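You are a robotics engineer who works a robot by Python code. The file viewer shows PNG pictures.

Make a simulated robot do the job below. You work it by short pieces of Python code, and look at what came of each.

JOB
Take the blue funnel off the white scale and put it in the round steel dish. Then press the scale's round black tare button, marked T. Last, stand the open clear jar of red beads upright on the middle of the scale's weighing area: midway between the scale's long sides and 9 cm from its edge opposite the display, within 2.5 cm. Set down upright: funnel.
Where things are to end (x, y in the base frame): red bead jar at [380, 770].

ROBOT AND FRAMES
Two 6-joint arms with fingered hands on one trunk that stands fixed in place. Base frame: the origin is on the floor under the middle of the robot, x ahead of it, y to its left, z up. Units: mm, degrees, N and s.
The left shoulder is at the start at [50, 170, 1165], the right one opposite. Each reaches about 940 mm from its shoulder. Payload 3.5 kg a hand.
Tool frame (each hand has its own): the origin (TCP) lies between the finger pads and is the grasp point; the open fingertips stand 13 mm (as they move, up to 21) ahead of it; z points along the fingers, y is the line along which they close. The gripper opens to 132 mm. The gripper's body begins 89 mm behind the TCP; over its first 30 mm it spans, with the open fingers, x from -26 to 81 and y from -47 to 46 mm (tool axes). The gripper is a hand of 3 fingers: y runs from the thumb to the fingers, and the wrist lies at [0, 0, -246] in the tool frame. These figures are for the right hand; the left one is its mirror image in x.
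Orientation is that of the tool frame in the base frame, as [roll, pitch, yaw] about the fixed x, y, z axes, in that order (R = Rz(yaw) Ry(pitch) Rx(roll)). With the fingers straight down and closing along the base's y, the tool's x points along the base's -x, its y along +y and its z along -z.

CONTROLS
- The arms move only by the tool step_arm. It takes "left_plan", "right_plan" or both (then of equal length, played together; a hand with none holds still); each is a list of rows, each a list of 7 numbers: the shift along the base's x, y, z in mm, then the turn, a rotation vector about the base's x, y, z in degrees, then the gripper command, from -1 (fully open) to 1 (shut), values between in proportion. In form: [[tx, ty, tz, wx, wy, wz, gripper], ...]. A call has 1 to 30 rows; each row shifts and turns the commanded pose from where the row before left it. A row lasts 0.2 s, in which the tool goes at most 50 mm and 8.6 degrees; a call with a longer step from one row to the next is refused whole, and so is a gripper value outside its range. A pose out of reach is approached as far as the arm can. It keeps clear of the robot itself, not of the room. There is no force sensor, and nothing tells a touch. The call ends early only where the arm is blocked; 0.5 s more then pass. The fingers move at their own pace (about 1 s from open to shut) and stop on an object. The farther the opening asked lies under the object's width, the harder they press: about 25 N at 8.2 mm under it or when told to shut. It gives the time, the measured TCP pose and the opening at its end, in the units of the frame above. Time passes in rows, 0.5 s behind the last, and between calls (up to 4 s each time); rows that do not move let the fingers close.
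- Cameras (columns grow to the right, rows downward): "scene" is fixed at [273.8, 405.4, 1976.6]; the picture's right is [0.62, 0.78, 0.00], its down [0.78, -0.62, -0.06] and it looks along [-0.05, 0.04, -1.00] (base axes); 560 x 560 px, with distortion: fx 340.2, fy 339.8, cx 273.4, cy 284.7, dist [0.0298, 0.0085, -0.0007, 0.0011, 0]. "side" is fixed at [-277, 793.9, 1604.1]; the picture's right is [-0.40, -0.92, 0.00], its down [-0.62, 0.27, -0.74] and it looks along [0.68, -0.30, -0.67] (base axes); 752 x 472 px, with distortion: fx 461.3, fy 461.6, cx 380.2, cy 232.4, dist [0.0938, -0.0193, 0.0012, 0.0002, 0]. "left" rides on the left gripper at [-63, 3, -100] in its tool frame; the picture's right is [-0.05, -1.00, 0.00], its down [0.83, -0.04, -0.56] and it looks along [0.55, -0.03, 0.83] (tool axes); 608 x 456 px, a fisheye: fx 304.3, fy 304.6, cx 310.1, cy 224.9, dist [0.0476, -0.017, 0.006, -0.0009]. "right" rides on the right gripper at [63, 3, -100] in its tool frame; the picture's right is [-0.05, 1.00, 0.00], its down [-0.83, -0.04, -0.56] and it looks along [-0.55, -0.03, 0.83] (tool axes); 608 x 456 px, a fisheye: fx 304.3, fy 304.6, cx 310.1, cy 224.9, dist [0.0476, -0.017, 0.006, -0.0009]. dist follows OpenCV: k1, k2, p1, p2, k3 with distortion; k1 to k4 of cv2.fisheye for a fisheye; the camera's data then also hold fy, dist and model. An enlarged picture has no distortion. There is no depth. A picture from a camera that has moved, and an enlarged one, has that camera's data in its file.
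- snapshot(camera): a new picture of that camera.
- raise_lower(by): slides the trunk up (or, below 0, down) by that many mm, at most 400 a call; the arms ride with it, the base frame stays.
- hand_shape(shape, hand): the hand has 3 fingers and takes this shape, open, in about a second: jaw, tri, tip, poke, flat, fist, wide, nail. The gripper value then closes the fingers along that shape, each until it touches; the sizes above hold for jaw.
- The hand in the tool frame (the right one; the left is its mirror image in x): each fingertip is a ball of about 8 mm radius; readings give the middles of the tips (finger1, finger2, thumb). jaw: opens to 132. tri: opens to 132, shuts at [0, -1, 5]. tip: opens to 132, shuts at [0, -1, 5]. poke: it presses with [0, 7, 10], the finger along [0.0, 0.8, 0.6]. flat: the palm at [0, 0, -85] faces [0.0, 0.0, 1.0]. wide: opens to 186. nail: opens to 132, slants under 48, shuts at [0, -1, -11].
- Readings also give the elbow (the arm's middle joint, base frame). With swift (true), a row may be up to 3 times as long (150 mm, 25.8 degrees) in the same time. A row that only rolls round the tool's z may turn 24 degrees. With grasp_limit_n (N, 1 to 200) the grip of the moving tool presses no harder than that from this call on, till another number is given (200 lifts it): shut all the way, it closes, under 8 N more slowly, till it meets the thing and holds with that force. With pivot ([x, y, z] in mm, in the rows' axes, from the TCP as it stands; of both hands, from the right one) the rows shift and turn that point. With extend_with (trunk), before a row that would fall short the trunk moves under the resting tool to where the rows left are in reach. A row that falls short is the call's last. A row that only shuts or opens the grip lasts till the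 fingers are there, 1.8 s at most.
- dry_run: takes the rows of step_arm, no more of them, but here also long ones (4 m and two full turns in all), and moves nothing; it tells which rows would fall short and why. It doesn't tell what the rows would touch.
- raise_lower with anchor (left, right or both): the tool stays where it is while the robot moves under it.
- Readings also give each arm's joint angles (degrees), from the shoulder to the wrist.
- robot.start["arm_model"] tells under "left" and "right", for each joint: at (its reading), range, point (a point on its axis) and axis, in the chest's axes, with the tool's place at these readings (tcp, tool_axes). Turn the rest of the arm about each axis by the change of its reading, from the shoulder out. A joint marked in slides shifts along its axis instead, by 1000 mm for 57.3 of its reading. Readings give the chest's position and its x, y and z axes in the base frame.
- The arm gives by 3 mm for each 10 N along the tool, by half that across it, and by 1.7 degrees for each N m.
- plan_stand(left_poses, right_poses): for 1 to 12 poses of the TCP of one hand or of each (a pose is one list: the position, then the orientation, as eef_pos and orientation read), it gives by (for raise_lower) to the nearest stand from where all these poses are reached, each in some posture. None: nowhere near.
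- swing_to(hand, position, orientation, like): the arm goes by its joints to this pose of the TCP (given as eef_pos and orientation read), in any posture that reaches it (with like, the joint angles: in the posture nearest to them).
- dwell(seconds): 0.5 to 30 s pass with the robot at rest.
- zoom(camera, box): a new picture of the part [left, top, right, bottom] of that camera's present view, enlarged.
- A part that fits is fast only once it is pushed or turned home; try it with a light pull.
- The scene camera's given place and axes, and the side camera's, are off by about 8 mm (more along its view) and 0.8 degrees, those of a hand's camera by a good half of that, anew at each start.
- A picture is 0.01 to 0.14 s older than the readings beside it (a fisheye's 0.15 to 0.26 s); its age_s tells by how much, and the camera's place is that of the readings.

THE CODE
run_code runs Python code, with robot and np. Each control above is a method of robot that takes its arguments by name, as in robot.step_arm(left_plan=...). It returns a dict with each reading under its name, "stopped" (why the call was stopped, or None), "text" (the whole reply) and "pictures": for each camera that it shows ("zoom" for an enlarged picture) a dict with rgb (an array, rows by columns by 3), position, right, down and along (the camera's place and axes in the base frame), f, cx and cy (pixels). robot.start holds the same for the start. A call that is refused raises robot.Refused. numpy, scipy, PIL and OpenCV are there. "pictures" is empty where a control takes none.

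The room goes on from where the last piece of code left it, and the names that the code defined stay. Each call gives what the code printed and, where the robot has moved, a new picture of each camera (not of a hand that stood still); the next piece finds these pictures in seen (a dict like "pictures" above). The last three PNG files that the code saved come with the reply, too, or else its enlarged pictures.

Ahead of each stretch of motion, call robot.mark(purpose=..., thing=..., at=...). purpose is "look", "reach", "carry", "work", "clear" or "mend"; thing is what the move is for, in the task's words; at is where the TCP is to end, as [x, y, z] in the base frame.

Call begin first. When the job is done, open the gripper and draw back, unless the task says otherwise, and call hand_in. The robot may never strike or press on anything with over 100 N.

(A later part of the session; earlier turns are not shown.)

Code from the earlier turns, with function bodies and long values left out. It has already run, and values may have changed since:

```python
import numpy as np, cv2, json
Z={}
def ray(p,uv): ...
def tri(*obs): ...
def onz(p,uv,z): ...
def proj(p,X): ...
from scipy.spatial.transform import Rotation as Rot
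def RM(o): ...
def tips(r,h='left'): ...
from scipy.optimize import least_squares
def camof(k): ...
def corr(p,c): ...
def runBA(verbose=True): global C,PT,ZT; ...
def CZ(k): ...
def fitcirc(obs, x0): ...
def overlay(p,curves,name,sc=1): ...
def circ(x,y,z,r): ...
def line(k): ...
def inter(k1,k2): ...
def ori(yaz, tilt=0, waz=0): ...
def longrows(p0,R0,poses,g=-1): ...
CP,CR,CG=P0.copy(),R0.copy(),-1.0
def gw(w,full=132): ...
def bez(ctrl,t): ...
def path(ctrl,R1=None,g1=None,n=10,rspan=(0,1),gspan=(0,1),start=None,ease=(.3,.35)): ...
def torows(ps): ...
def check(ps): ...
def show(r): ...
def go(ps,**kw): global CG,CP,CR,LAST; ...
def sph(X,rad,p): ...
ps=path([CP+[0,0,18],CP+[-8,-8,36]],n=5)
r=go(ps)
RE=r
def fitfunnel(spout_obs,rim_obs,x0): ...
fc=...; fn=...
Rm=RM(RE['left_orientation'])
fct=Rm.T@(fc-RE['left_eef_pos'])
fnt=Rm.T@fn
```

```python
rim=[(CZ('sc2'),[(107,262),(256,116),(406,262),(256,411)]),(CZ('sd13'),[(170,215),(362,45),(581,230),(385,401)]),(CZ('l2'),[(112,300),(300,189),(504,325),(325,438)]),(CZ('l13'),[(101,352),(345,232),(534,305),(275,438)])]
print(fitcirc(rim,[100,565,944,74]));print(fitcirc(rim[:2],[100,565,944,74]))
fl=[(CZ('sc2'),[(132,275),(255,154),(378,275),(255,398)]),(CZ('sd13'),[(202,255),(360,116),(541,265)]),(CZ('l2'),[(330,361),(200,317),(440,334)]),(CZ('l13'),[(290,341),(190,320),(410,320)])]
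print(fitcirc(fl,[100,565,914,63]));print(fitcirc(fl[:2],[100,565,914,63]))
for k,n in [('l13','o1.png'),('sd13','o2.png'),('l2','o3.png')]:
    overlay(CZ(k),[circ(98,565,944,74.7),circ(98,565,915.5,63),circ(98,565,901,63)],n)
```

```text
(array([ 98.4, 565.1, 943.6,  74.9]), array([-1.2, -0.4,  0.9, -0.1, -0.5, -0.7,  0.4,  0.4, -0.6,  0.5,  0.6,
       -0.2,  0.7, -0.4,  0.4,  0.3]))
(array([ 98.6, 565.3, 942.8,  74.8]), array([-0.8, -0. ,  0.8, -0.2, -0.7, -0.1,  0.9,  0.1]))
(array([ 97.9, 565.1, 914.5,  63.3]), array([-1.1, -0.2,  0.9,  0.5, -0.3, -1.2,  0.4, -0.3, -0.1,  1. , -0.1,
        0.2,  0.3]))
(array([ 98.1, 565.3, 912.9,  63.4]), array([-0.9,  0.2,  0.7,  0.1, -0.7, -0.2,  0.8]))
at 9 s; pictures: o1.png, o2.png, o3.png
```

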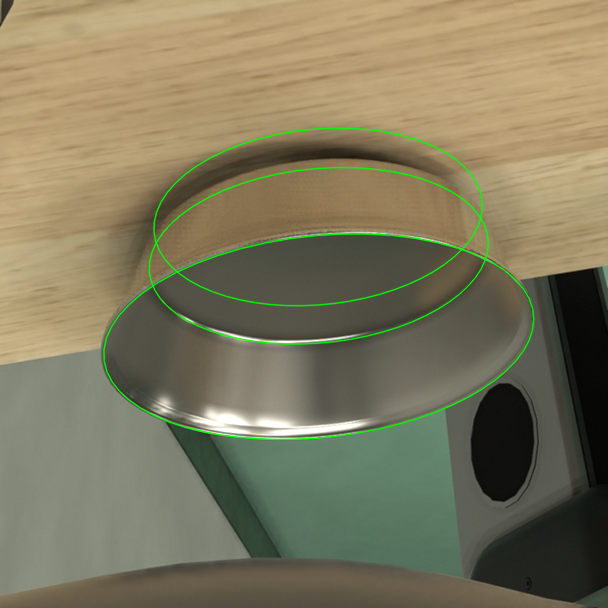

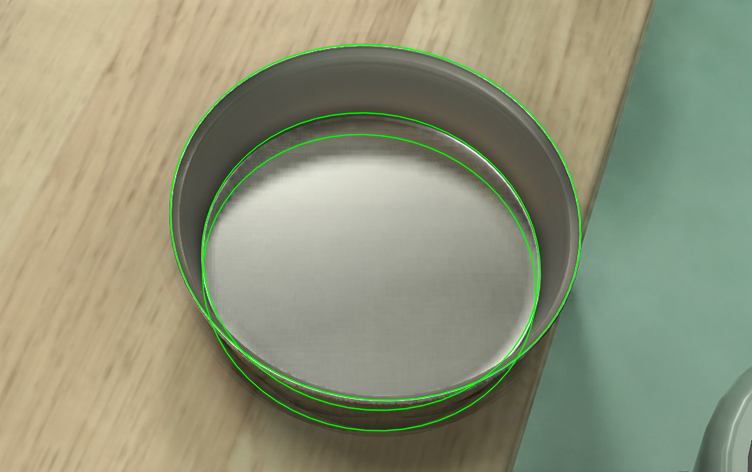

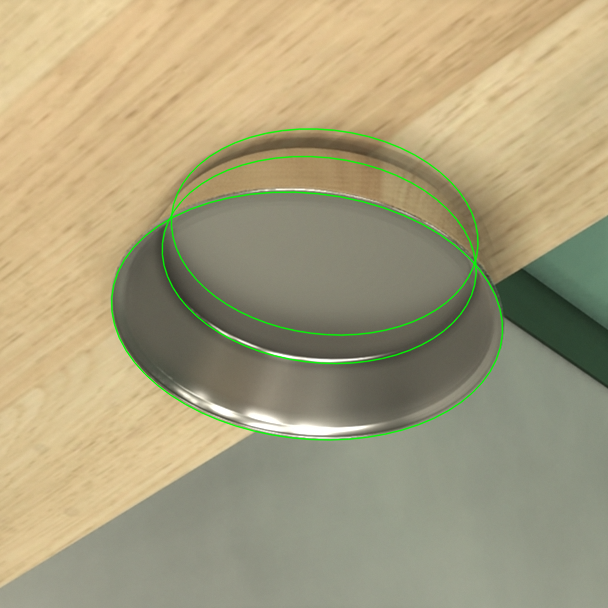

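```python
def level(R,nt,yaw):
    n=R@nt;a=np.cross(n,[0,0,1]);Rl=Rot.from_rotvec(a/np.linalg.norm(a)*np.arccos(n[2])).as_matrix()@R
    return Rot.from_euler('z',yaw,degrees=True).as_matrix()@Rl
def lean(R,t,waz): return Rot.from_rotvec(np.cross([0,0,1],[np.cos(np.radians(waz)),np.sin(np.radians(waz)),0])*np.radians(t)).as_matrix()@R
def wd(p,R): return np.linalg.norm(np.array(p)+R@[0,0,-246]-[50,171,1165])
RD=lean(level(CR,fnt,62),2.0,83)
D=np.array([99.5,572,913+3.0])-RD@fct;print(D,wd(D,RD),Rot.from_matrix(RD).as_euler('xyz',degrees=True))
H=D+[0,0,16]
ps=path([CP+[-60,-40,35],(200,655,1050),(D[0]+3,D[1]+6,1050),(D[0],D[1]+2,1030),H],RD,n=16,rspan=(0.03,.8))
for p,R,g in ps: print(p.round(0),(p+R@fct).round(0),round(wd(p,R)))
check(ps)
```

```text
[104.52333467 572.98937787 967.4162441 ] 425.5139501743343 [172.31609452  -1.93554172 -83.05270952]
[ 373.  752. 1010.] [379. 748. 959.] 677
[ 362.  745. 1015.] [367. 741. 964.] 666
[ 344.  734. 1022.] [349. 731. 971.] 649
[ 322.  720. 1029.] [325. 718. 977.] 629
[ 297.  705. 1034.] [299. 704. 982.] 607
[ 271.  690. 1038.] [273. 689. 986.] 585
[ 246.  674. 1041.] [246. 673. 989.] 563
[ 221.  658. 1042.] [220. 657. 991.] 542
[ 196.  642. 1043.] [194. 641. 991.] 521
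[ 171.  625. 1042.] [168. 624. 990.] 500
[ 147.  608. 1039.] [143. 607. 987.] 480
[ 125.  591. 1032.] [120. 590. 980.] 459
[ 110.  579. 1017.] [105. 578. 966.] 440
[ 105.  574. 1000.] [100. 573. 948.] 431
[105. 573. 988.] [100. 572. 936.] 428
[105. 573. 983.] [100. 572. 932.] 428
rows 16 max step 29.9 6.7
every row is in reach
left fingertips at the last pose, as now bent (base frame): [[94.0, 584.0, 980.0], [97.0, 560.0, 981.0], [111.0, 574.0, 980.0]]
at 9 s; pictures: scene, side
```

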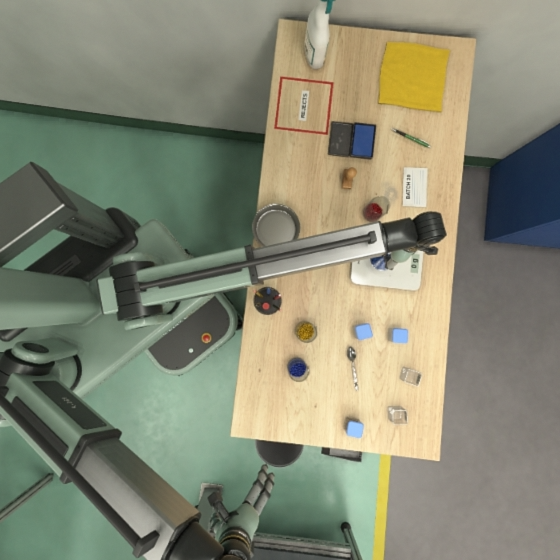

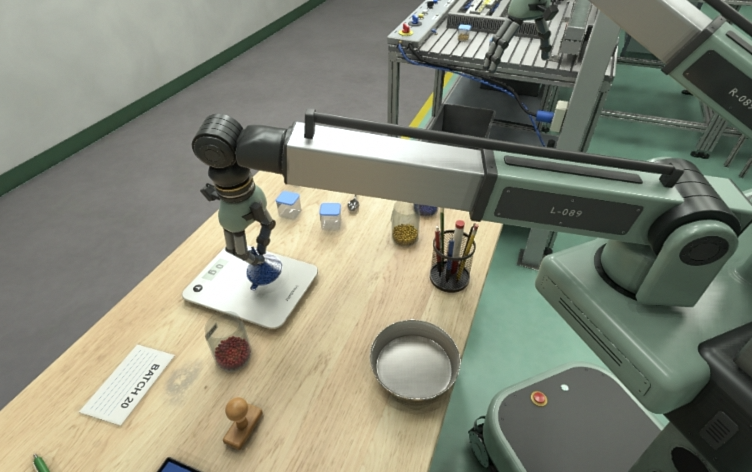

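```python
r=go(ps);RH=r
print(proj(corr(robot.snapshot(camera='side')['pictures']['side'],C['side']),CP))
Z['l14']=robot.zoom(camera='left',box=[170,40,430,300])['pictures']['zoom']
Z['sd14']=robot.zoom(camera='side',box=[350,290,480,410])['pictures']['zoom']
```

```text
stopped None
t 13.1
left_eef_pos [105.4, 573.1, 985.2]
left_orientation [172.4, -2.1, -83.3]
left_gripper_width 0.4
left_shape tri
left_fingertips [[-11.5, 8.7, 5.5], [12.1, 7.7, 4.8], [0.5, -6.8, 2.6]]
left_joint angles [78.3, 98.8, 0.0, 0.5, -6.8, -103.1, 107.0]
chest position [-0.3, 1.8, 1164.4]
cmd [104.5 573.  983.4] err [0.9 0.1 1.8] [-0.15 -0.1  -0.24]
[409.62133757 340.45051626]
at 13 s; pictures: scene, left, side, 058_zoom.png, 059_zoom.png
```

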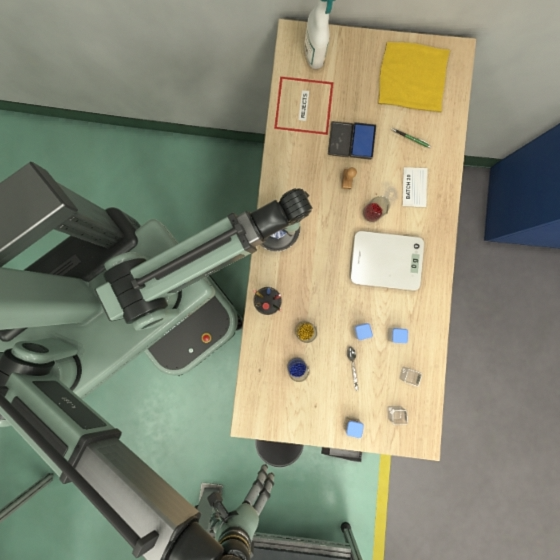

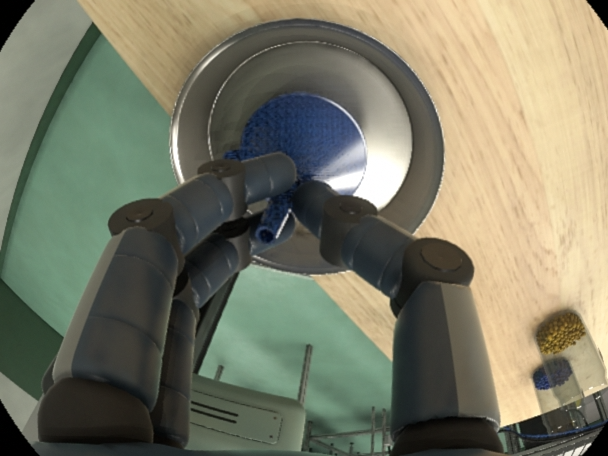

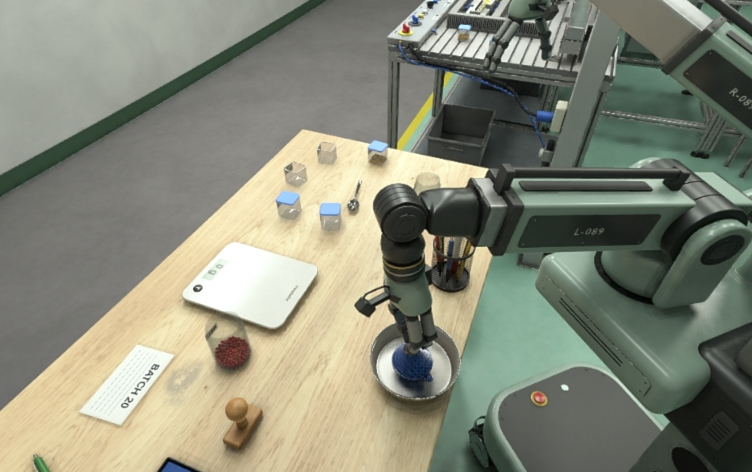

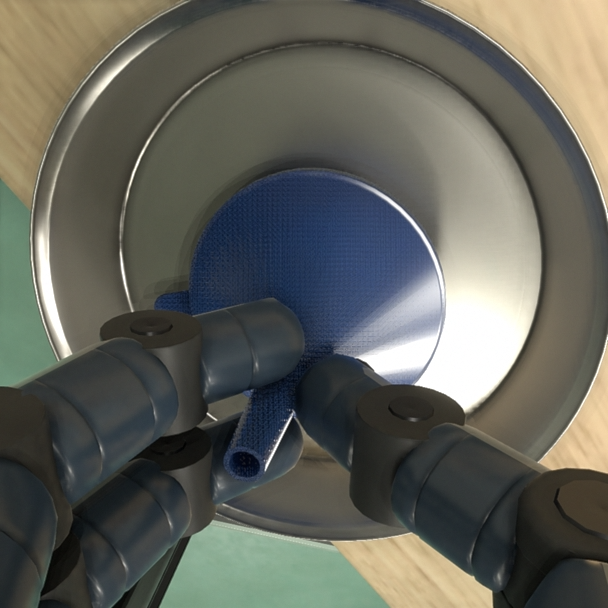

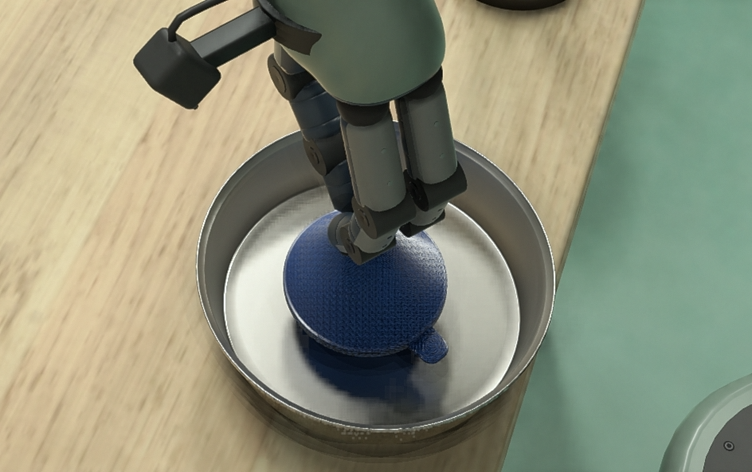

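```python
fc,fn=fitfunnel([(CZ('l14'),(243,464))],[(CZ('l14'),[(190,288),(315,168),(446,300),(225,204),(405,205),(430,365)]),(CZ('sd14'),[(283,280),(365,354),(447,283),(310,335),(310,224)])],[100,572,934])
print(fitcirc([(CZ('l14'),[(120,245),(320,42),(543,260),(500,385),(180,100)]),(CZ('sd14'),[(223,305),(520,320),(270,212),(480,222)])]+fl[:2],[100,565,914,63]))
print(fitcirc([(CZ('l14'),[(30,230),(330,541),(560,100),(120,40)]),(CZ('sd14'),[(195,270),(556,285),(380,427),(290,135)])]+rim[:2],[100,565,944,74]))
overlay(CZ('sd14'),[circ(*fc,34.8),circ(fc[0],fc[1],2*913-fc[2]+2,34.8)]+[sph(t,8,CZ('sd14')) for t in tips(RH)],'o1.png')
```

```text
rim centre [ 98.8 569.  933.1] axis [-0.023  0.041  0.999] tilt 2.7 az 119.0 [ 0.1 -0.1  0.2  0.5  0.1 -0.   0.7  0.4 -0.7 -0.2  0.1  0.1 -0.3]
(array([ 98.4, 564.7, 912.8,  63.4]), array([-0.8,  0.4,  0.4, -0.2, -0.4,  0.1,  0.3, -0.9,  1.7, -1.1,  0.7,
        0.9, -0.5, -0.4, -0.7,  0.5]))
(array([ 98.8, 565.1, 942.1,  74.8]), array([-0.5, -0.4,  1. , -0. , -0. ,  1.3, -0.9, -0.9, -0.8,  0.5,  0.9,
       -0.6, -0.6,  0.2,  0.9,  0. ]))
at 13 s; pictures: o1.png
```

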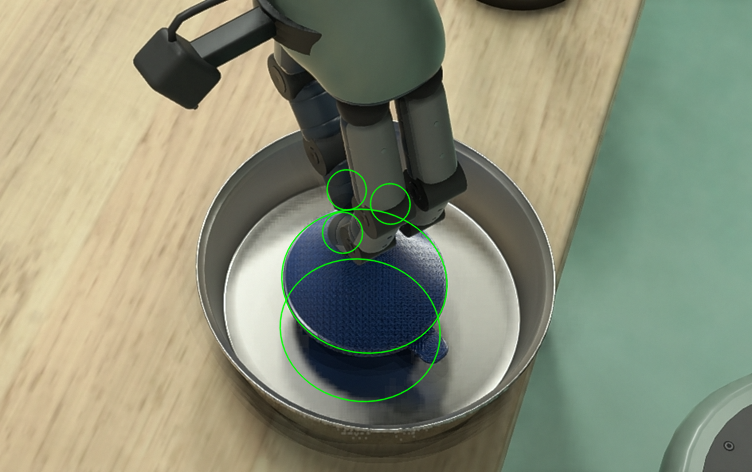

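```python
ps=path([CP+[0,0,-17.5]],n=4,ease=(.2,.6))
ps+=[(ps[-1][0],ps[-1][1],1.0)]
r=go(ps)
robot.mark(purpose='clear',thing='blue funnel',at=[105,573,1040])
r=go([(CP.copy(),CR.copy(),gw(10)),(CP.copy(),CR.copy(),gw(30))]);RI=r
Z['l15']=robot.zoom(camera='left',box=[170,40,430,300])['pictures']['zoom']
Z['sd15']=robot.zoom(camera='side',box=[350,290,480,410])['pictures']['zoom']
```

```text
stopped None
t 14.3
left_eef_pos [104.3, 573.5, 968.2]
left_orientation [172.4, -2.0, -83.4]
left_gripper_width 0.6
left_shape tri
left_fingertips [[-11.5, 8.7, 5.5], [12.1, 7.7, 4.8], [0.5, -6.8, 2.6]]
left_joint angles [78.2, 96.5, 0.0, 0.4, -6.7, -100.8, 107.3]
chest position [-0.3, 1.6, 1164.5]
cmd [104.5 573.  965.9] err [-0.2  0.5  2.3] [-0.05 -0.09 -0.34]
stopped None
t 15.8
left_eef_pos [105.3, 572.7, 968.1]
left_orientation [172.4, -2.1, -83.3]
left_gripper_width 30.4
left_shape tri
left_fingertips [[-12.4, 23.7, 5.0], [12.8, 24.1, 4.5], [0.1, -23.8, 4.1]]
left_joint angles [78.2, 96.4, 0.0, 0.4, -6.7, -100.7, 107.3]
chest position [-0.3, 1.8, 1164.4]
cmd [104.5 573.  965.9] err [ 0.8 -0.3  2.2] [-0.15 -0.1  -0.24]
at 16 s; pictures: scene, left, side, 063_zoom.png, 064_zoom.png
```

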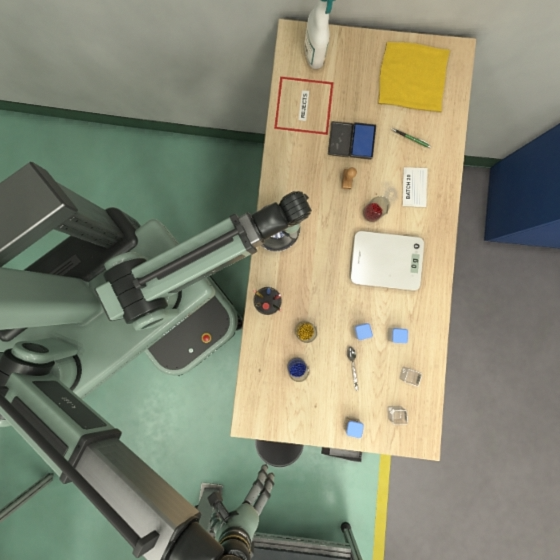

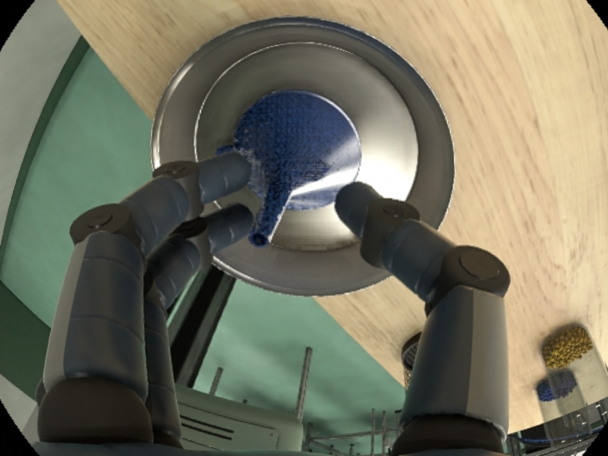

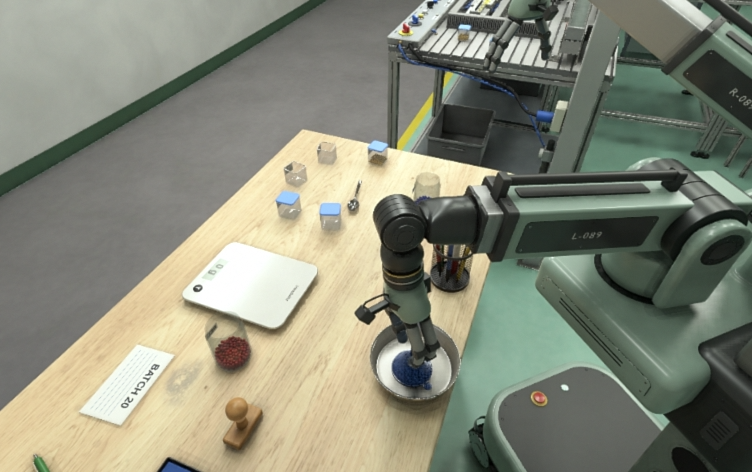

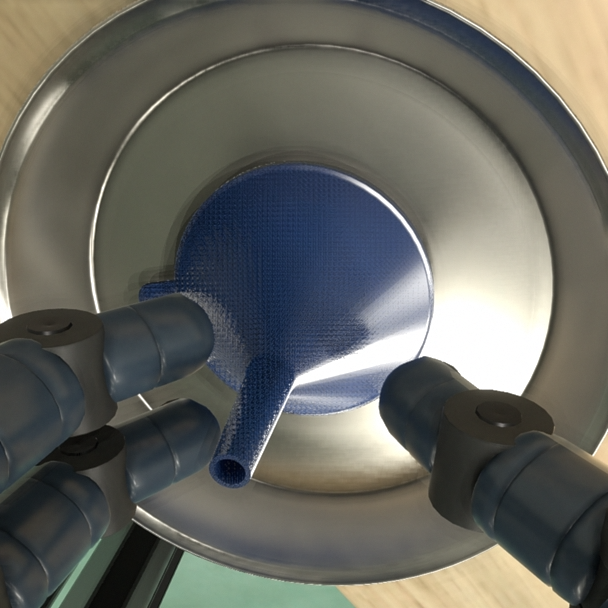

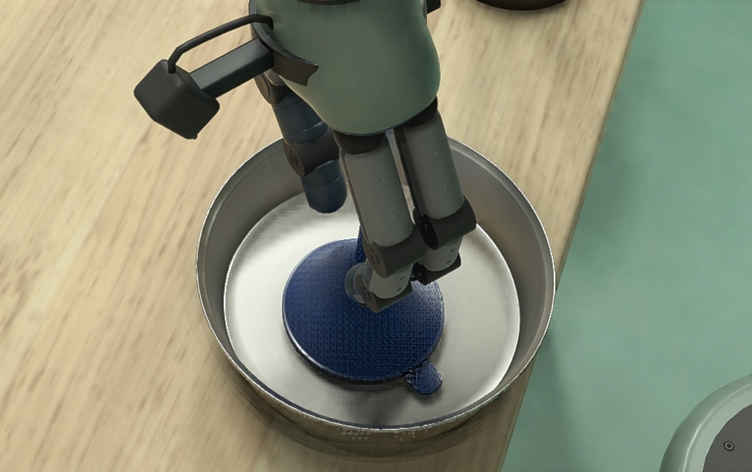

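```python
Z['sc8']=robot.zoom(camera='scene',box=[243,275,293,325])['pictures']['zoom']
Z['sd16']=robot.zoom(camera='side',box=[178,270,222,305])['pictures']['zoom']
Z['sc9']=robot.zoom(camera='scene',box=[340,220,435,300])['pictures']['zoom']
```

```text
at 16 s; pictures: 066_zoom.png, 067_zoom.png, 068_zoom.png
```

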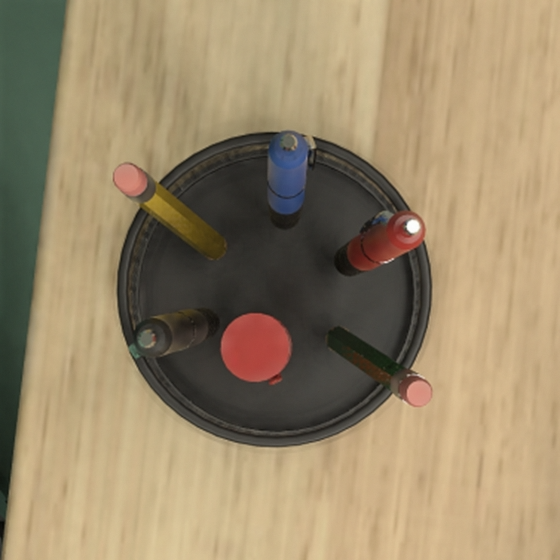

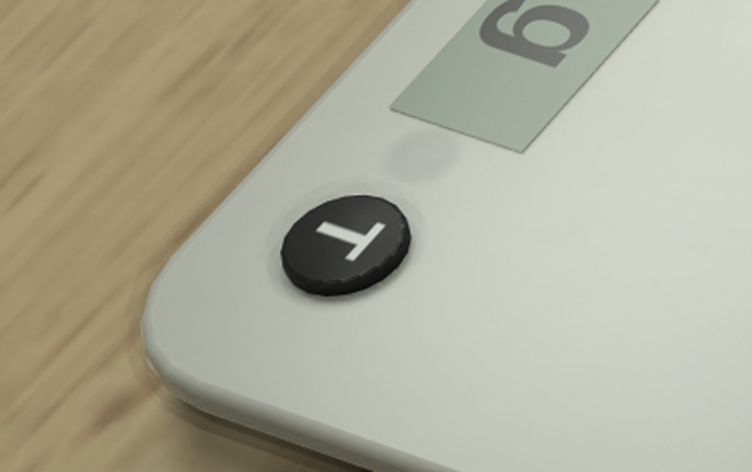

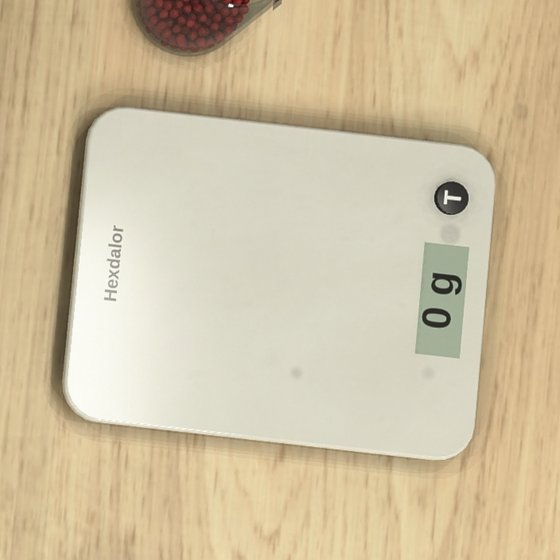

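```python
for n,a,b in [('green',(417,391),(323,199)),('yellow',(129,178),(469,302)),('red',(412,227),(303,310)),('blue',(290,142),(364,355))]:
    print(n,tri((CZ('sc8'),a),(CZ('sd5'),b)))
print('T',tri((CZ('sc9'),(452,197)),(CZ('sd16'),(346,240)),(CZ('l8'),(143,78))))
BT=np.array([419.5,877.8,920.5])
RP=ori(155,28,242.4)
HB=BT+[-12,-20,65]
print(wd(BT,RP),wd(HB,RP))
ps=path([CP+[-2,1,80],CP+[10,20,125],(280,735,1075),(380,815,1040),HB],RP,n=16,rspan=(.15,.92))
for p,R,g in ps: print(p.round(0),round(wd(p,R)))
check(ps)
```

```text
green (array([ 303. ,  413. , 1075.8]), [0.5, 0.5])
yellow (array([ 219.7,  390.7, 1074.9]), [0.9, 0.9])
red (array([ 271.3,  437.6, 1045.1]), [0.8, 0.8])
blue (array([ 235.9,  427.3, 1044.6]), [0.6, 0.6])
T (array([419.2, 877.7, 920.1]), [0.2, 0.3, 0.5])
682.612494415198 659.8625108545675
[104. 573. 973.] 426
[105. 575. 992.] 430
[ 111.  582. 1020.] 444
[ 130.  600. 1044.] 465
[ 157.  626. 1057.] 484
[ 187.  652. 1063.] 503
[ 217.  679. 1064.] 522
[ 247.  705. 1061.] 540
[ 277.  731. 1057.] 558
[ 306.  757. 1049.] 577
[ 335.  783. 1040.] 595
[ 362.  808. 1028.] 613
[ 383.  829. 1014.] 628
[ 398.  845. 1000.] 645
[405. 855. 989.] 656
[408. 858. 986.] 660
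rows 16 max step 40.1 4.8
every row is in reach
left fingertips at the last pose, as now bent (base frame): [[391.0, 880.0, 987.0], [382.0, 861.0, 976.0], [430.0, 849.0, 983.0]]
at 16 s; pictures: scene, side
```

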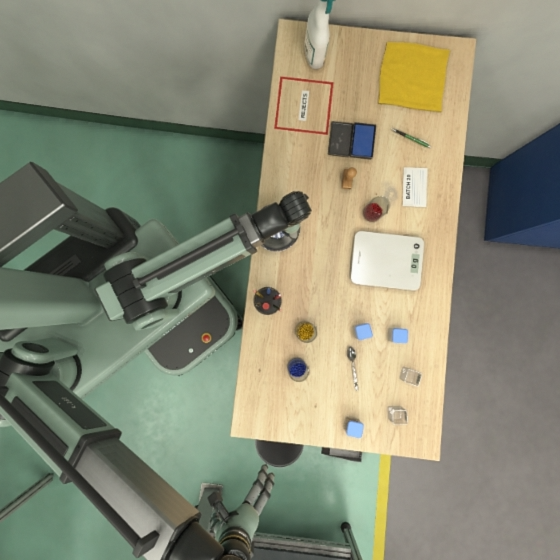

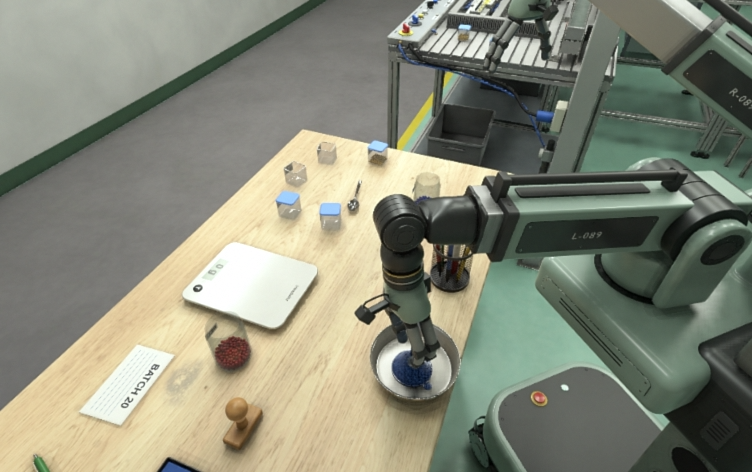

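```python
robot.mark(purpose='reach',thing="scale's round black tare button marked T",at=[419,878,928])
r=go(ps)
r=robot.hand_shape(shape='poke',hand='left');show(r);RJ=r
Z['l16']=robot.zoom(camera='left',box=[170,40,430,300])['pictures']['zoom']
Z['sd17']=robot.zoom(camera='side',box=[140,180,290,310])['pictures']['zoom']
print(tips(RJ))
```

```text
stopped None
t 19.4
left_eef_pos [407.4, 857.8, 987.6]
left_orientation [-178.4, 27.9, -114.4]
left_gripper_width 30.3
left_shape tri
left_fingertips [[-12.0, 22.3, 5.5], [11.8, 23.3, 5.5], [0.1, -23.8, 4.1]]
left_joint angles [62.5, 93.6, 0.0, 13.7, 0.1, -65.6, 92.6]
chest position [0.0, 2.1, 1164.4]
cmd [407.5 857.8 985.5] err [-0.1  0.   2.1] [-0.14 -0.15  0.15]
stopped None
t 21.0
left_eef_pos [407.2, 857.6, 987.6]
left_orientation [-178.4, 27.9, -114.4]
left_gripper_width 0.0
left_shape poke
left_fingertips [[-11.7, 14.4, -17.6], [12.1, 15.7, -17.4], [-0.2, 26.1, -13.9]]
left_joint angles [62.5, 93.6, 0.0, 13.7, 0.1, -65.6, 92.6]
chest position [-0.1, 2.1, 1164.4]
[[ 394.59216313  865.84018146 1008.26765248]
 [ 384.77040136  847.32038696  996.92215965]
 [ 380.61498972  863.0886855   999.32909032]]
at 21 s; pictures: scene, left, side, 073_zoom.png, 074_zoom.png
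```

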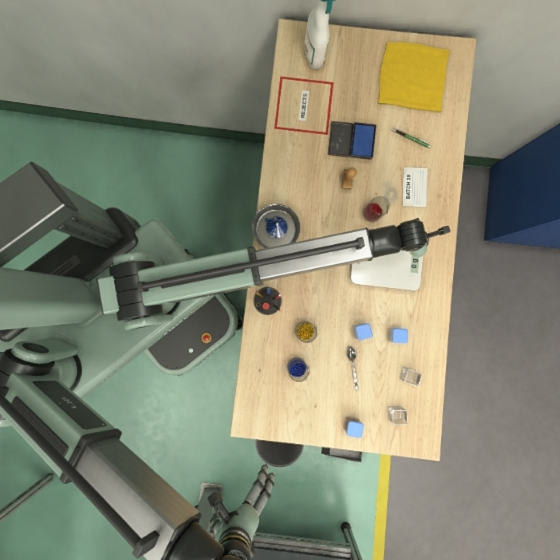

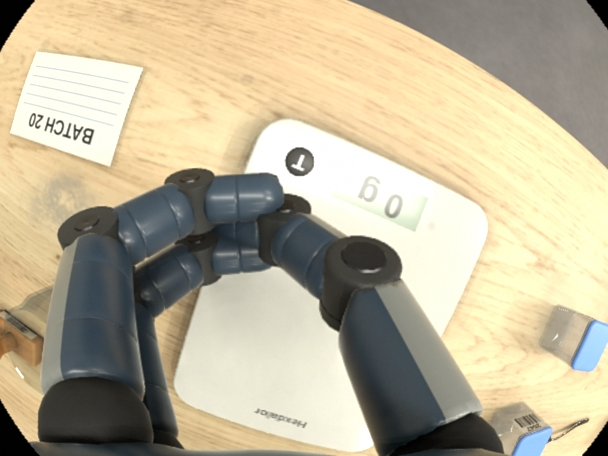

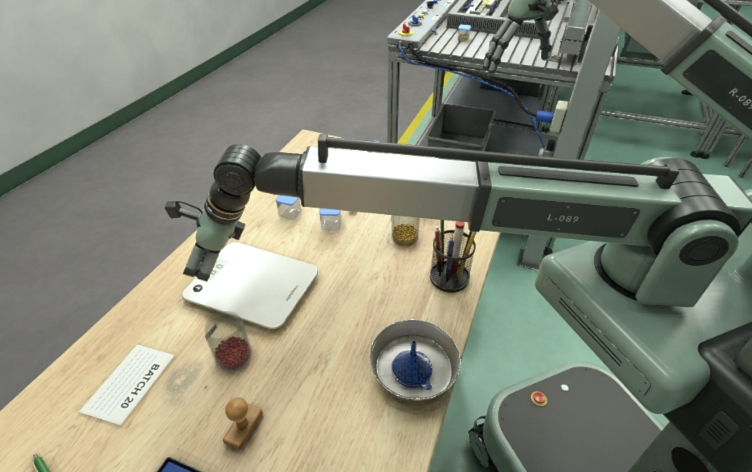

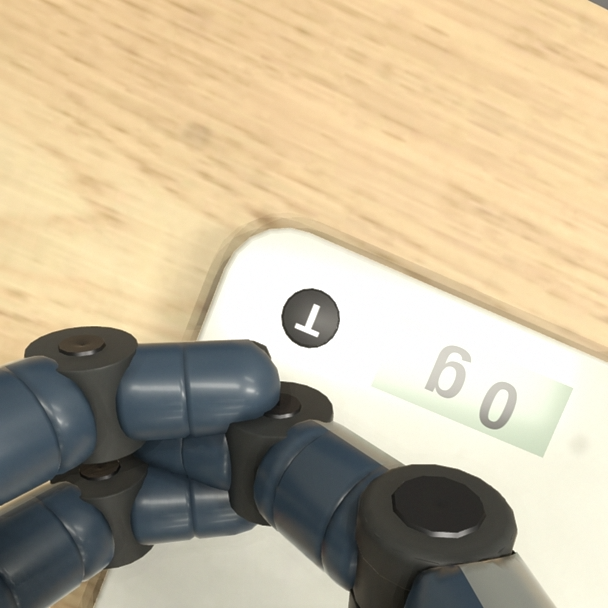

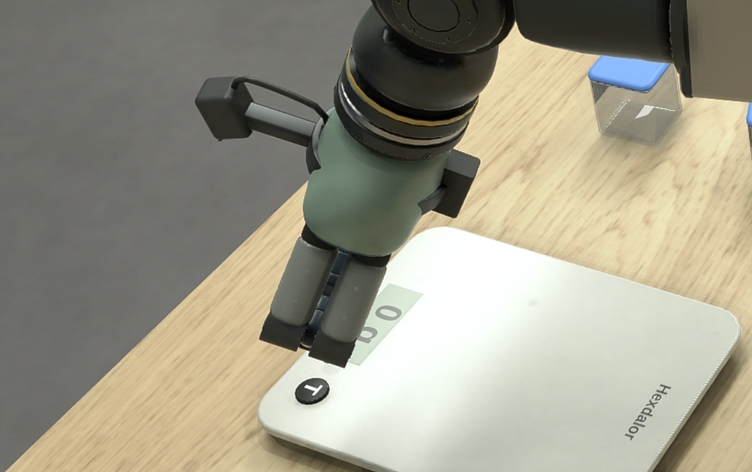

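```python
print(RJ['text'])
Z['sd18']=robot.zoom(camera='side',box=[170,235,240,300])['pictures']['zoom']
Z['l17']=robot.zoom(camera='left',box=[120,130,400,330])['pictures']['zoom']
overlay(CZ('l17'),[sph(t,8,CZ('l17')) for t in tips(RJ)]+[circ(419.3,877.7,920.3,9.2)],'o1.png')
overlay(CZ('sd18'),[sph(t,8,CZ('sd18')) for t in tips(RJ)]+[circ(419.3,877.7,920.3,9.2)],'o2.png')
d=robot.dry_run(left_plan=[[0,0,0,0,0,0,-1]]);print(d['text'])
```

```text
t: 21.0
left_eef_pos: [407.2, 857.6, 987.6]
left_orientation: [-178.4, 27.9, -114.4]
left_gripper_width: 0.0
left_shape: poke
left_fingertips: [[-11.7, 14.4, -17.6], [12.1, 15.7, -17.4], [-0.2, 26.1, -13.9]]
left_joint angles: [62.5, 93.6, 0.0, 13.7, 0.1, -65.6, 92.6]
left_elbow: [309.0, 664.6, 1199.5]
right_eef_pos: [570.2, 85.0, 1187.8]
right_orientation: [-179.9, 0.0, 179.9]
right_gripper_width: 132.1
right_shape: jaw
right_fingertips: [[11.7, 74.7, 4.3], [-11.5, 73.9, 4.7], [0.0, -74.7, 4.3]]
right_joint angles: [-26.0, 115.1, 0.0, 12.5, 0.0, -115.1, -64.0]
right_elbow: [486.5, 44.0, 1392.2]
trunk travel left (down, up): [-650.0, 60.0]
chest position: [-0.1, 2.1, 1164.4]
chest axes: [[1.0, 0.0, 0.0], [0.0, 1.0, -0.001], [0.0, 0.001, 1.0]]
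every row is in reach
left fingertips at the last pose, as now bent (base frame): [[394.0, 867.0, 1008.0], [384.0, 848.0, 996.0], [381.0, 863.0, 998.0]]
at 21 s; pictures: scene, side, o1.png, o2.png
```

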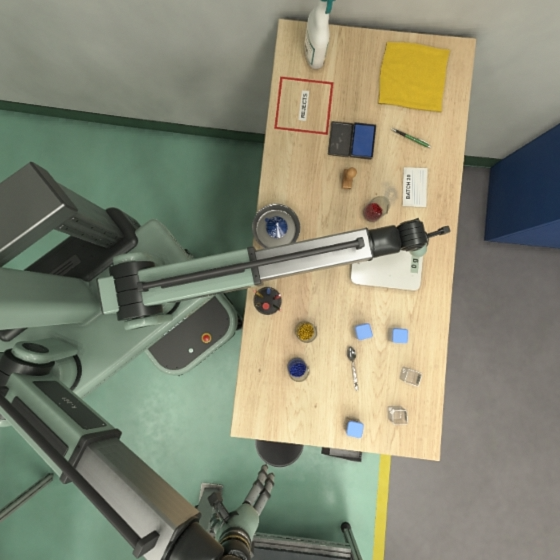

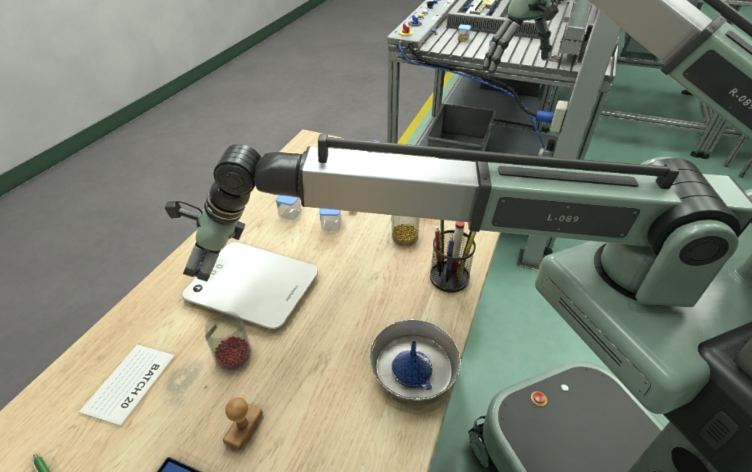

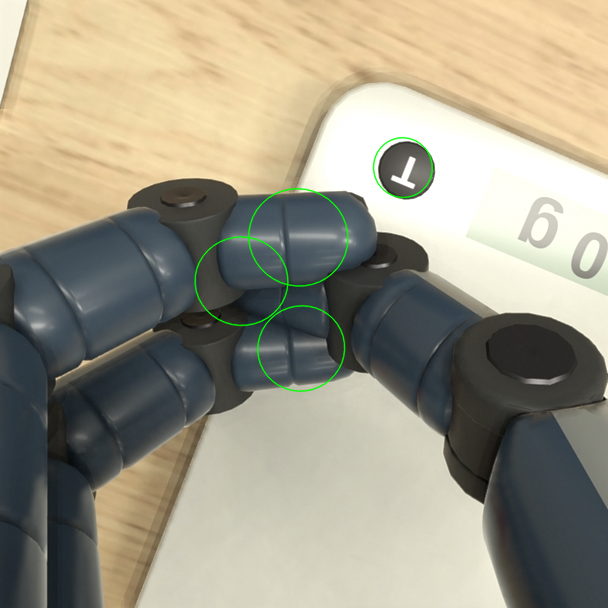

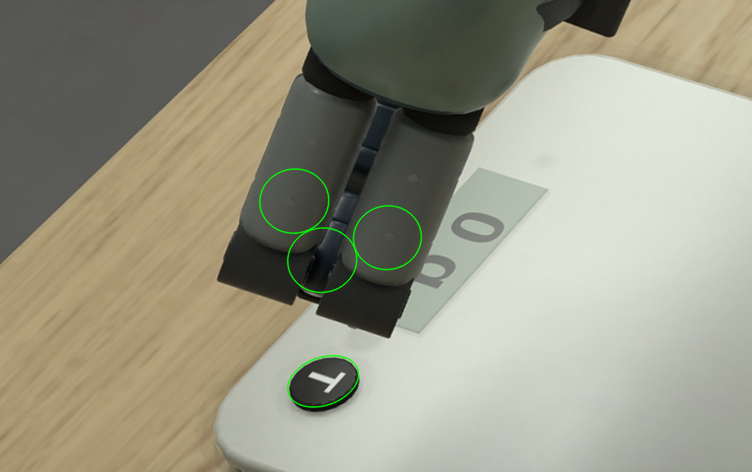

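```python
CG=-1.0
TB=np.array([419.6,877.6,928.3])-RP@np.array([0,1,5.])
print(TB)
ps=path([TB+[-2,-3,40],TB+[0,0,23]],n=4)
r=go(ps,grasp_limit_n=200);RK=r
print(tips(RK))
Z['l18']=robot.zoom(camera='left',box=[190,100,400,310])['pictures']['zoom']
Z['sd19']=robot.zoom(camera='side',box=[165,245,235,305])['pictures']['zoom']
overlay(CZ('l18'),[sph(t,8,CZ('l18')) for t in tips(RK)]+[circ(419.3,877.7,920.3,9.2)],'o1.png')
overlay(CZ('sd19'),[sph(t,8,CZ('sd19')) for t in tips(RK)]+[circ(419.3,877.7,920.3,9.2)],'o2.png')
```

```text
[419.41632619 875.09243924 932.7360346 ]
stopped None
t 22.3
left_eef_pos [420.1, 874.3, 956.4]
left_orientation [-178.4, 27.8, -114.4]
left_gripper_width 0.0
left_shape poke
left_fingertips [[-12.3, 16.4, -20.5], [11.8, 16.8, -19.1], [0.2, 26.4, -16.2]]
left_joint angles [62.3, 90.9, 0.0, 14.8, 0.0, -63.0, 92.9]
chest position [0.0, 2.1, 1164.4]
cmd [419.4 875.1 955.7] err [ 0.7 -0.8  0.7] [-0.23 -0.11  0.15]
[[405.28416439 882.70818888 979.85833274]
 [396.42068535 864.04203274 967.3706046 ]
 [392.60435194 878.66257765 969.97929505]]
at 22 s; pictures: scene, left, side, o1.png, o2.png
```

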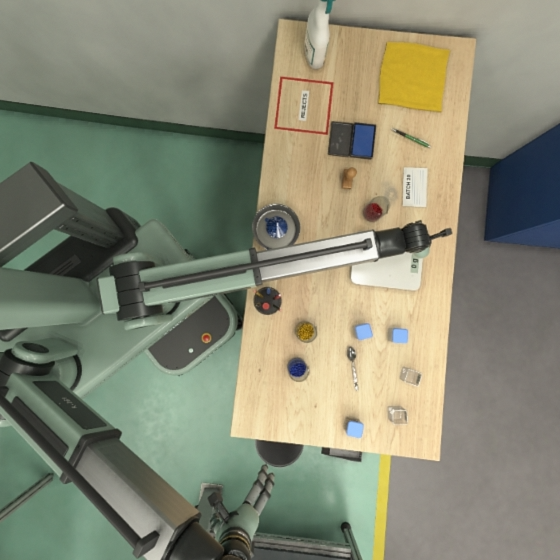

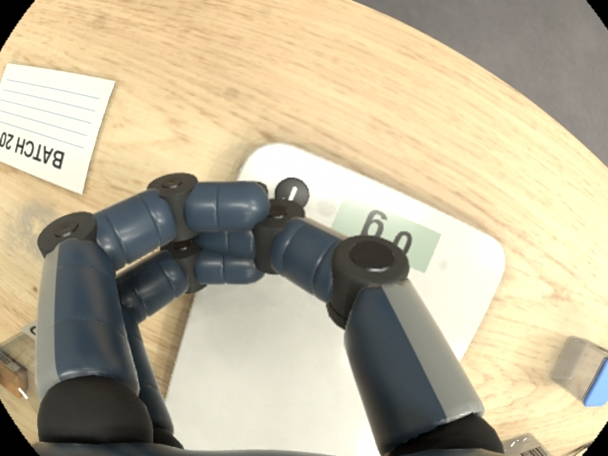

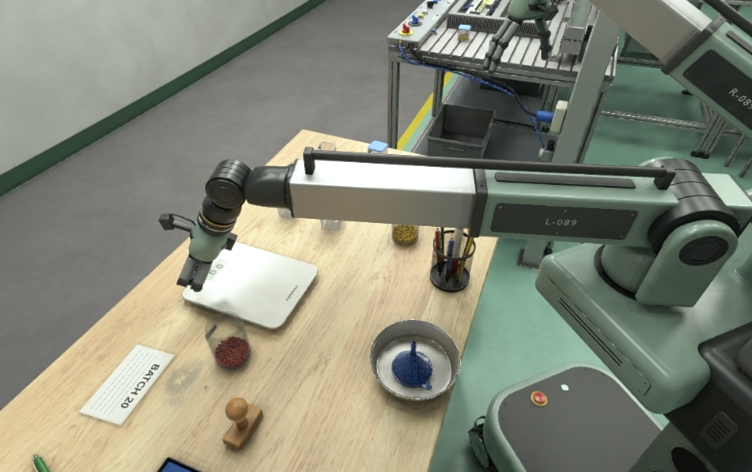

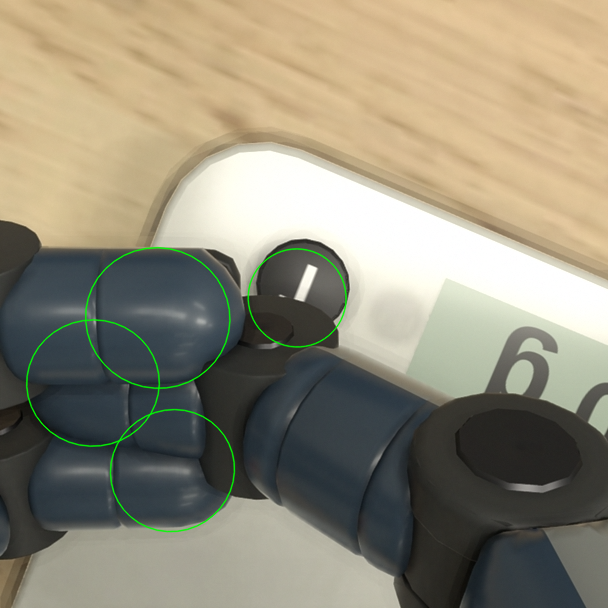

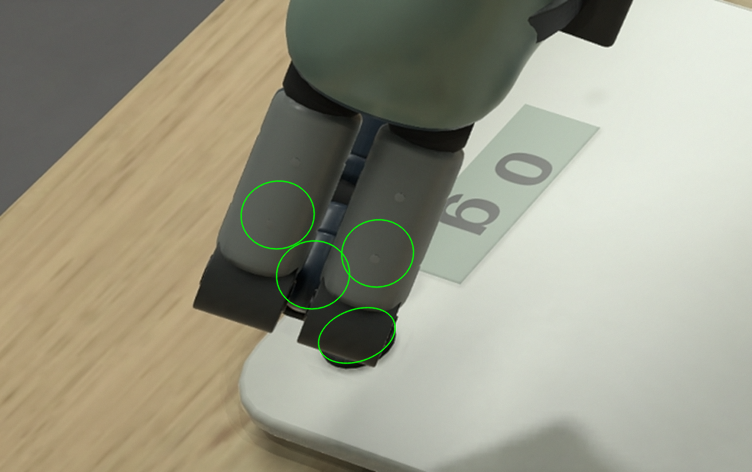

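```python
r=robot.dwell(seconds=0.6);show(r)
Z['l19']=robot.zoom(camera='left',box=[130,160,330,320])['pictures']['zoom']
```

```text
stopped None
t 22.9
left_eef_pos [420.1, 874.4, 956.4]
left_orientation [-178.4, 27.9, -114.4]
left_gripper_width 0.0
left_shape poke
left_fingertips [[-12.3, 16.4, -20.5], [11.8, 16.8, -19.1], [0.2, 26.4, -16.2]]
left_joint angles [62.3, 90.9, 0.0, 14.8, 0.0, -62.9, 92.9]
chest position [0.0, 2.1, 1164.4]
at 23 s; pictures: scene, side, 085_zoom.png
```

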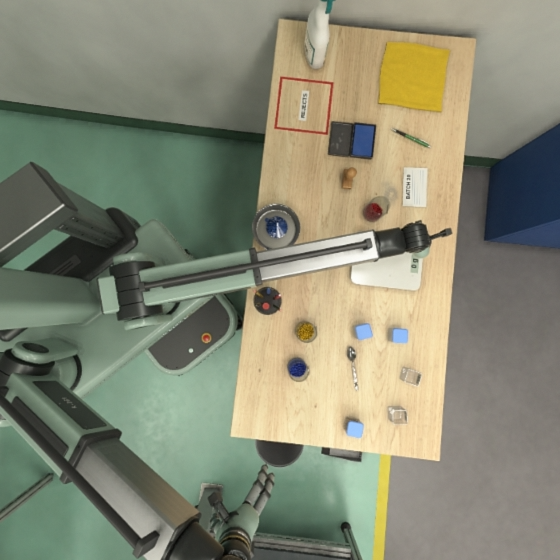

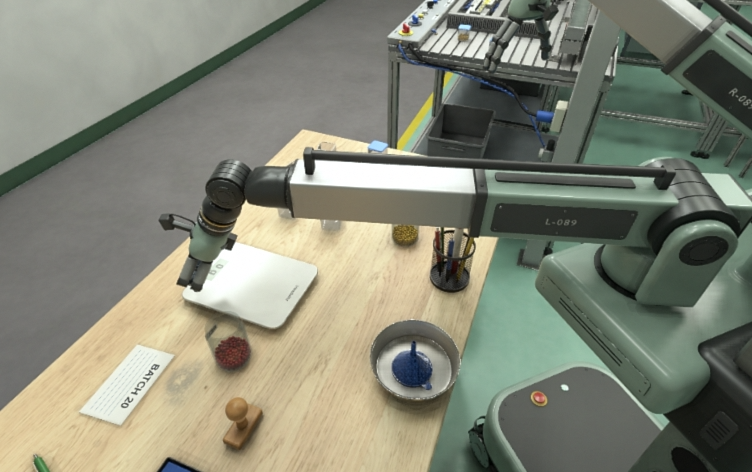

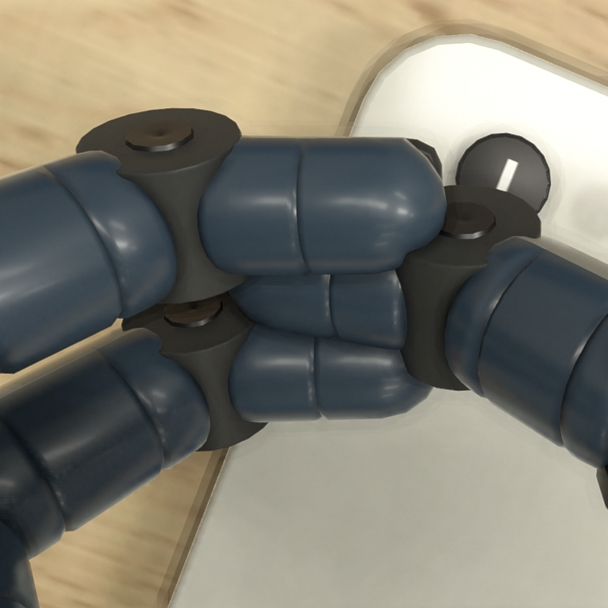

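```python
robot.mark(purpose='mend',thing="scale's round black tare button marked T",at=[float(a) for a in CP.round(0)])
r=robot.hand_shape(shape='jaw',hand='left');show(r);RL=r
print(tips(RL))
Z['l20']=robot.zoom(camera='left',box=[220,120,380,280])['pictures']['zoom']
Z['sd20']=robot.zoom(camera='side',box=[140,220,260,320])['pictures']['zoom']
```

```text
stopped None
t 23.8
left_eef_pos [420.1, 874.4, 956.4]
left_orientation [-178.4, 27.9, -114.4]
left_gripper_width 130.0
left_shape jaw
left_fingertips [[-11.7, 69.3, 6.1], [11.8, 71.9, 5.6], [0.5, -69.8, 5.6]]
left_joint angles [62.3, 90.9, 0.0, 14.8, 0.0, -62.9, 92.9]
chest position [0.0, 2.1, 1164.4]
[[362.99359231 915.78611289 954.77585075]
 [351.95188678 897.76995726 944.15705256]
 [484.3061319  846.66446598 952.94127483]]
at 24 s; pictures: scene, left, side, 088_zoom.png, 089_zoom.png
```

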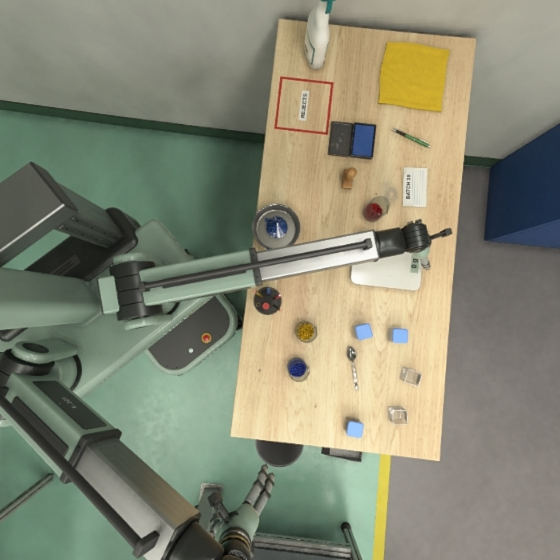

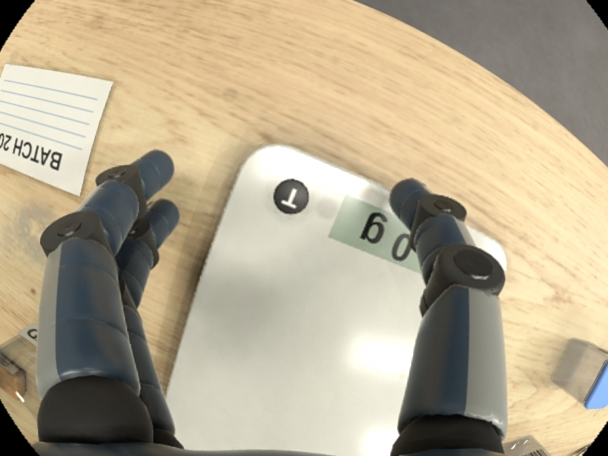

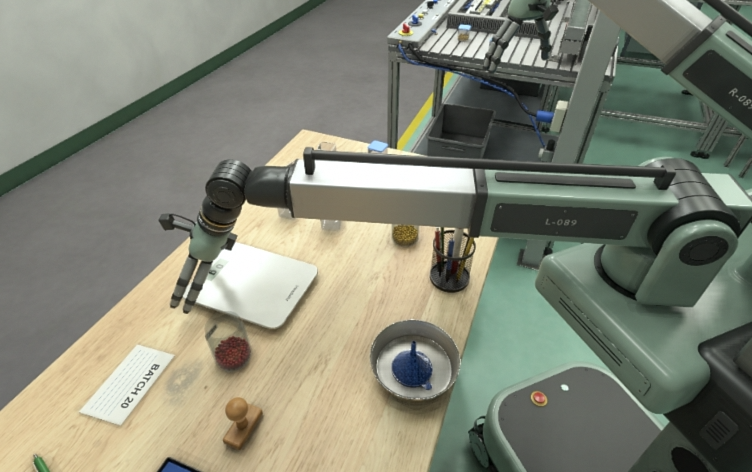

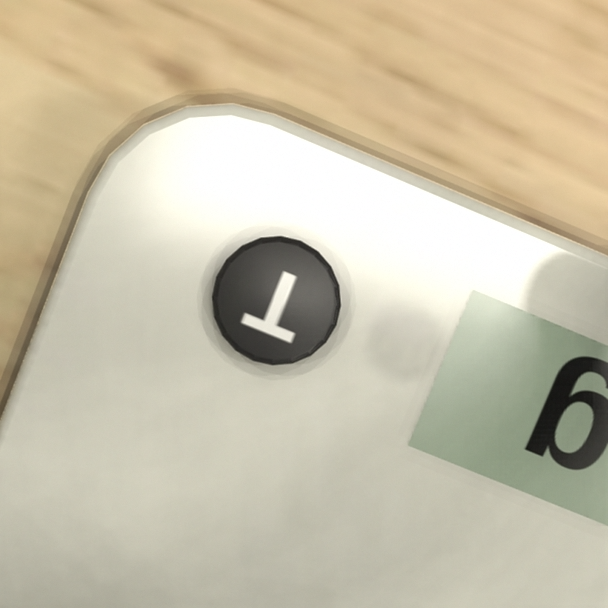

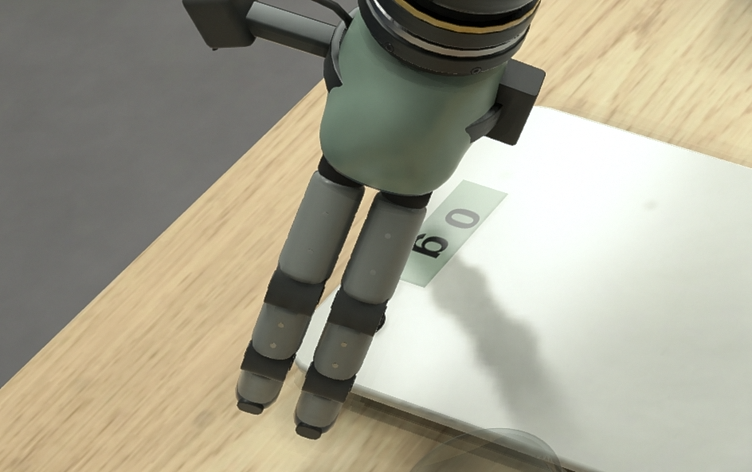

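```python
b1=onz(CZ('l20'),(276.5,300.5),920.3);print(b1, tri((CZ('l20'),(276.5,300.5)),(CZ('l8'),(143,78)),(CZ('sd16'),(346,240))))
BT=np.array([(b1[0]+419.3)/2,(b1[1]+877.7)/2,920.3])
RP2=Rot.from_rotvec(RP[:,1]*np.radians(3)).as_matrix()@RP
print(RP2[:,2],RP[:,2])
TB=BT+[0,0,8]-RP2@np.array([11.8,43,5.]);print(TB,wd(TB,RP2))
robot.mark(purpose='reach',thing="scale's round black tare button marked T",at=[float(a) for a in TB.round(0)])
ps=path([TB+[-10,2,19],TB+[0,0,9]],RP2,gw(70),n=5,gspan=(0,.8))
if check(ps):
    r=go(ps);RM1=r
    print(tips(r),BT)
    Z['l21']=robot.zoom(camera='left',box=[130,120,330,300])['pictures']['zoom']
    Z['sd21']=robot.zoom(camera='side',box=[170,255,240,310])['pictures']['zoom']
    overlay(CZ('l21'),[sph(t,8,CZ('l21')) for t in tips(r)]+[circ(*BT,9.2)],'o1.png')
    overlay(CZ('sd21'),[sph(t,8,CZ('sd21')) for t in tips(r)]+[circ(*BT,9.2)],'o2.png')
```

```text
[420.5 878.6 920.3] (array([419.9, 878.2, 919.3]), [0.7, 0.6, 0.7])
[ 0.19792335  0.37346805 -0.90628249] [ 0.21750431  0.41604738 -0.88294759]
[462.25184257 867.62334013 938.72836819] 705.6285858212129
rows 5 max step 11.8 0.8
left hand would fall short: row 4 (row 4: joint 3 at its end (1 is at the shoulder); short by 9.0 mm and 1.0 degrees; no clear posture reaches the last pose from here; it does with the tool turned by [27.0, -13.0, 1.0] degrees about the base axes; with extend_with the robot looks for a place from which the rows are in reach)
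left fingertips at the last pose, as now bent (base frame): [[405.0, 909.0, 947.0], [393.0, 891.0, 937.0], [526.0, 840.0, 945.0]]
at 24 s; pictures: scene, side
```

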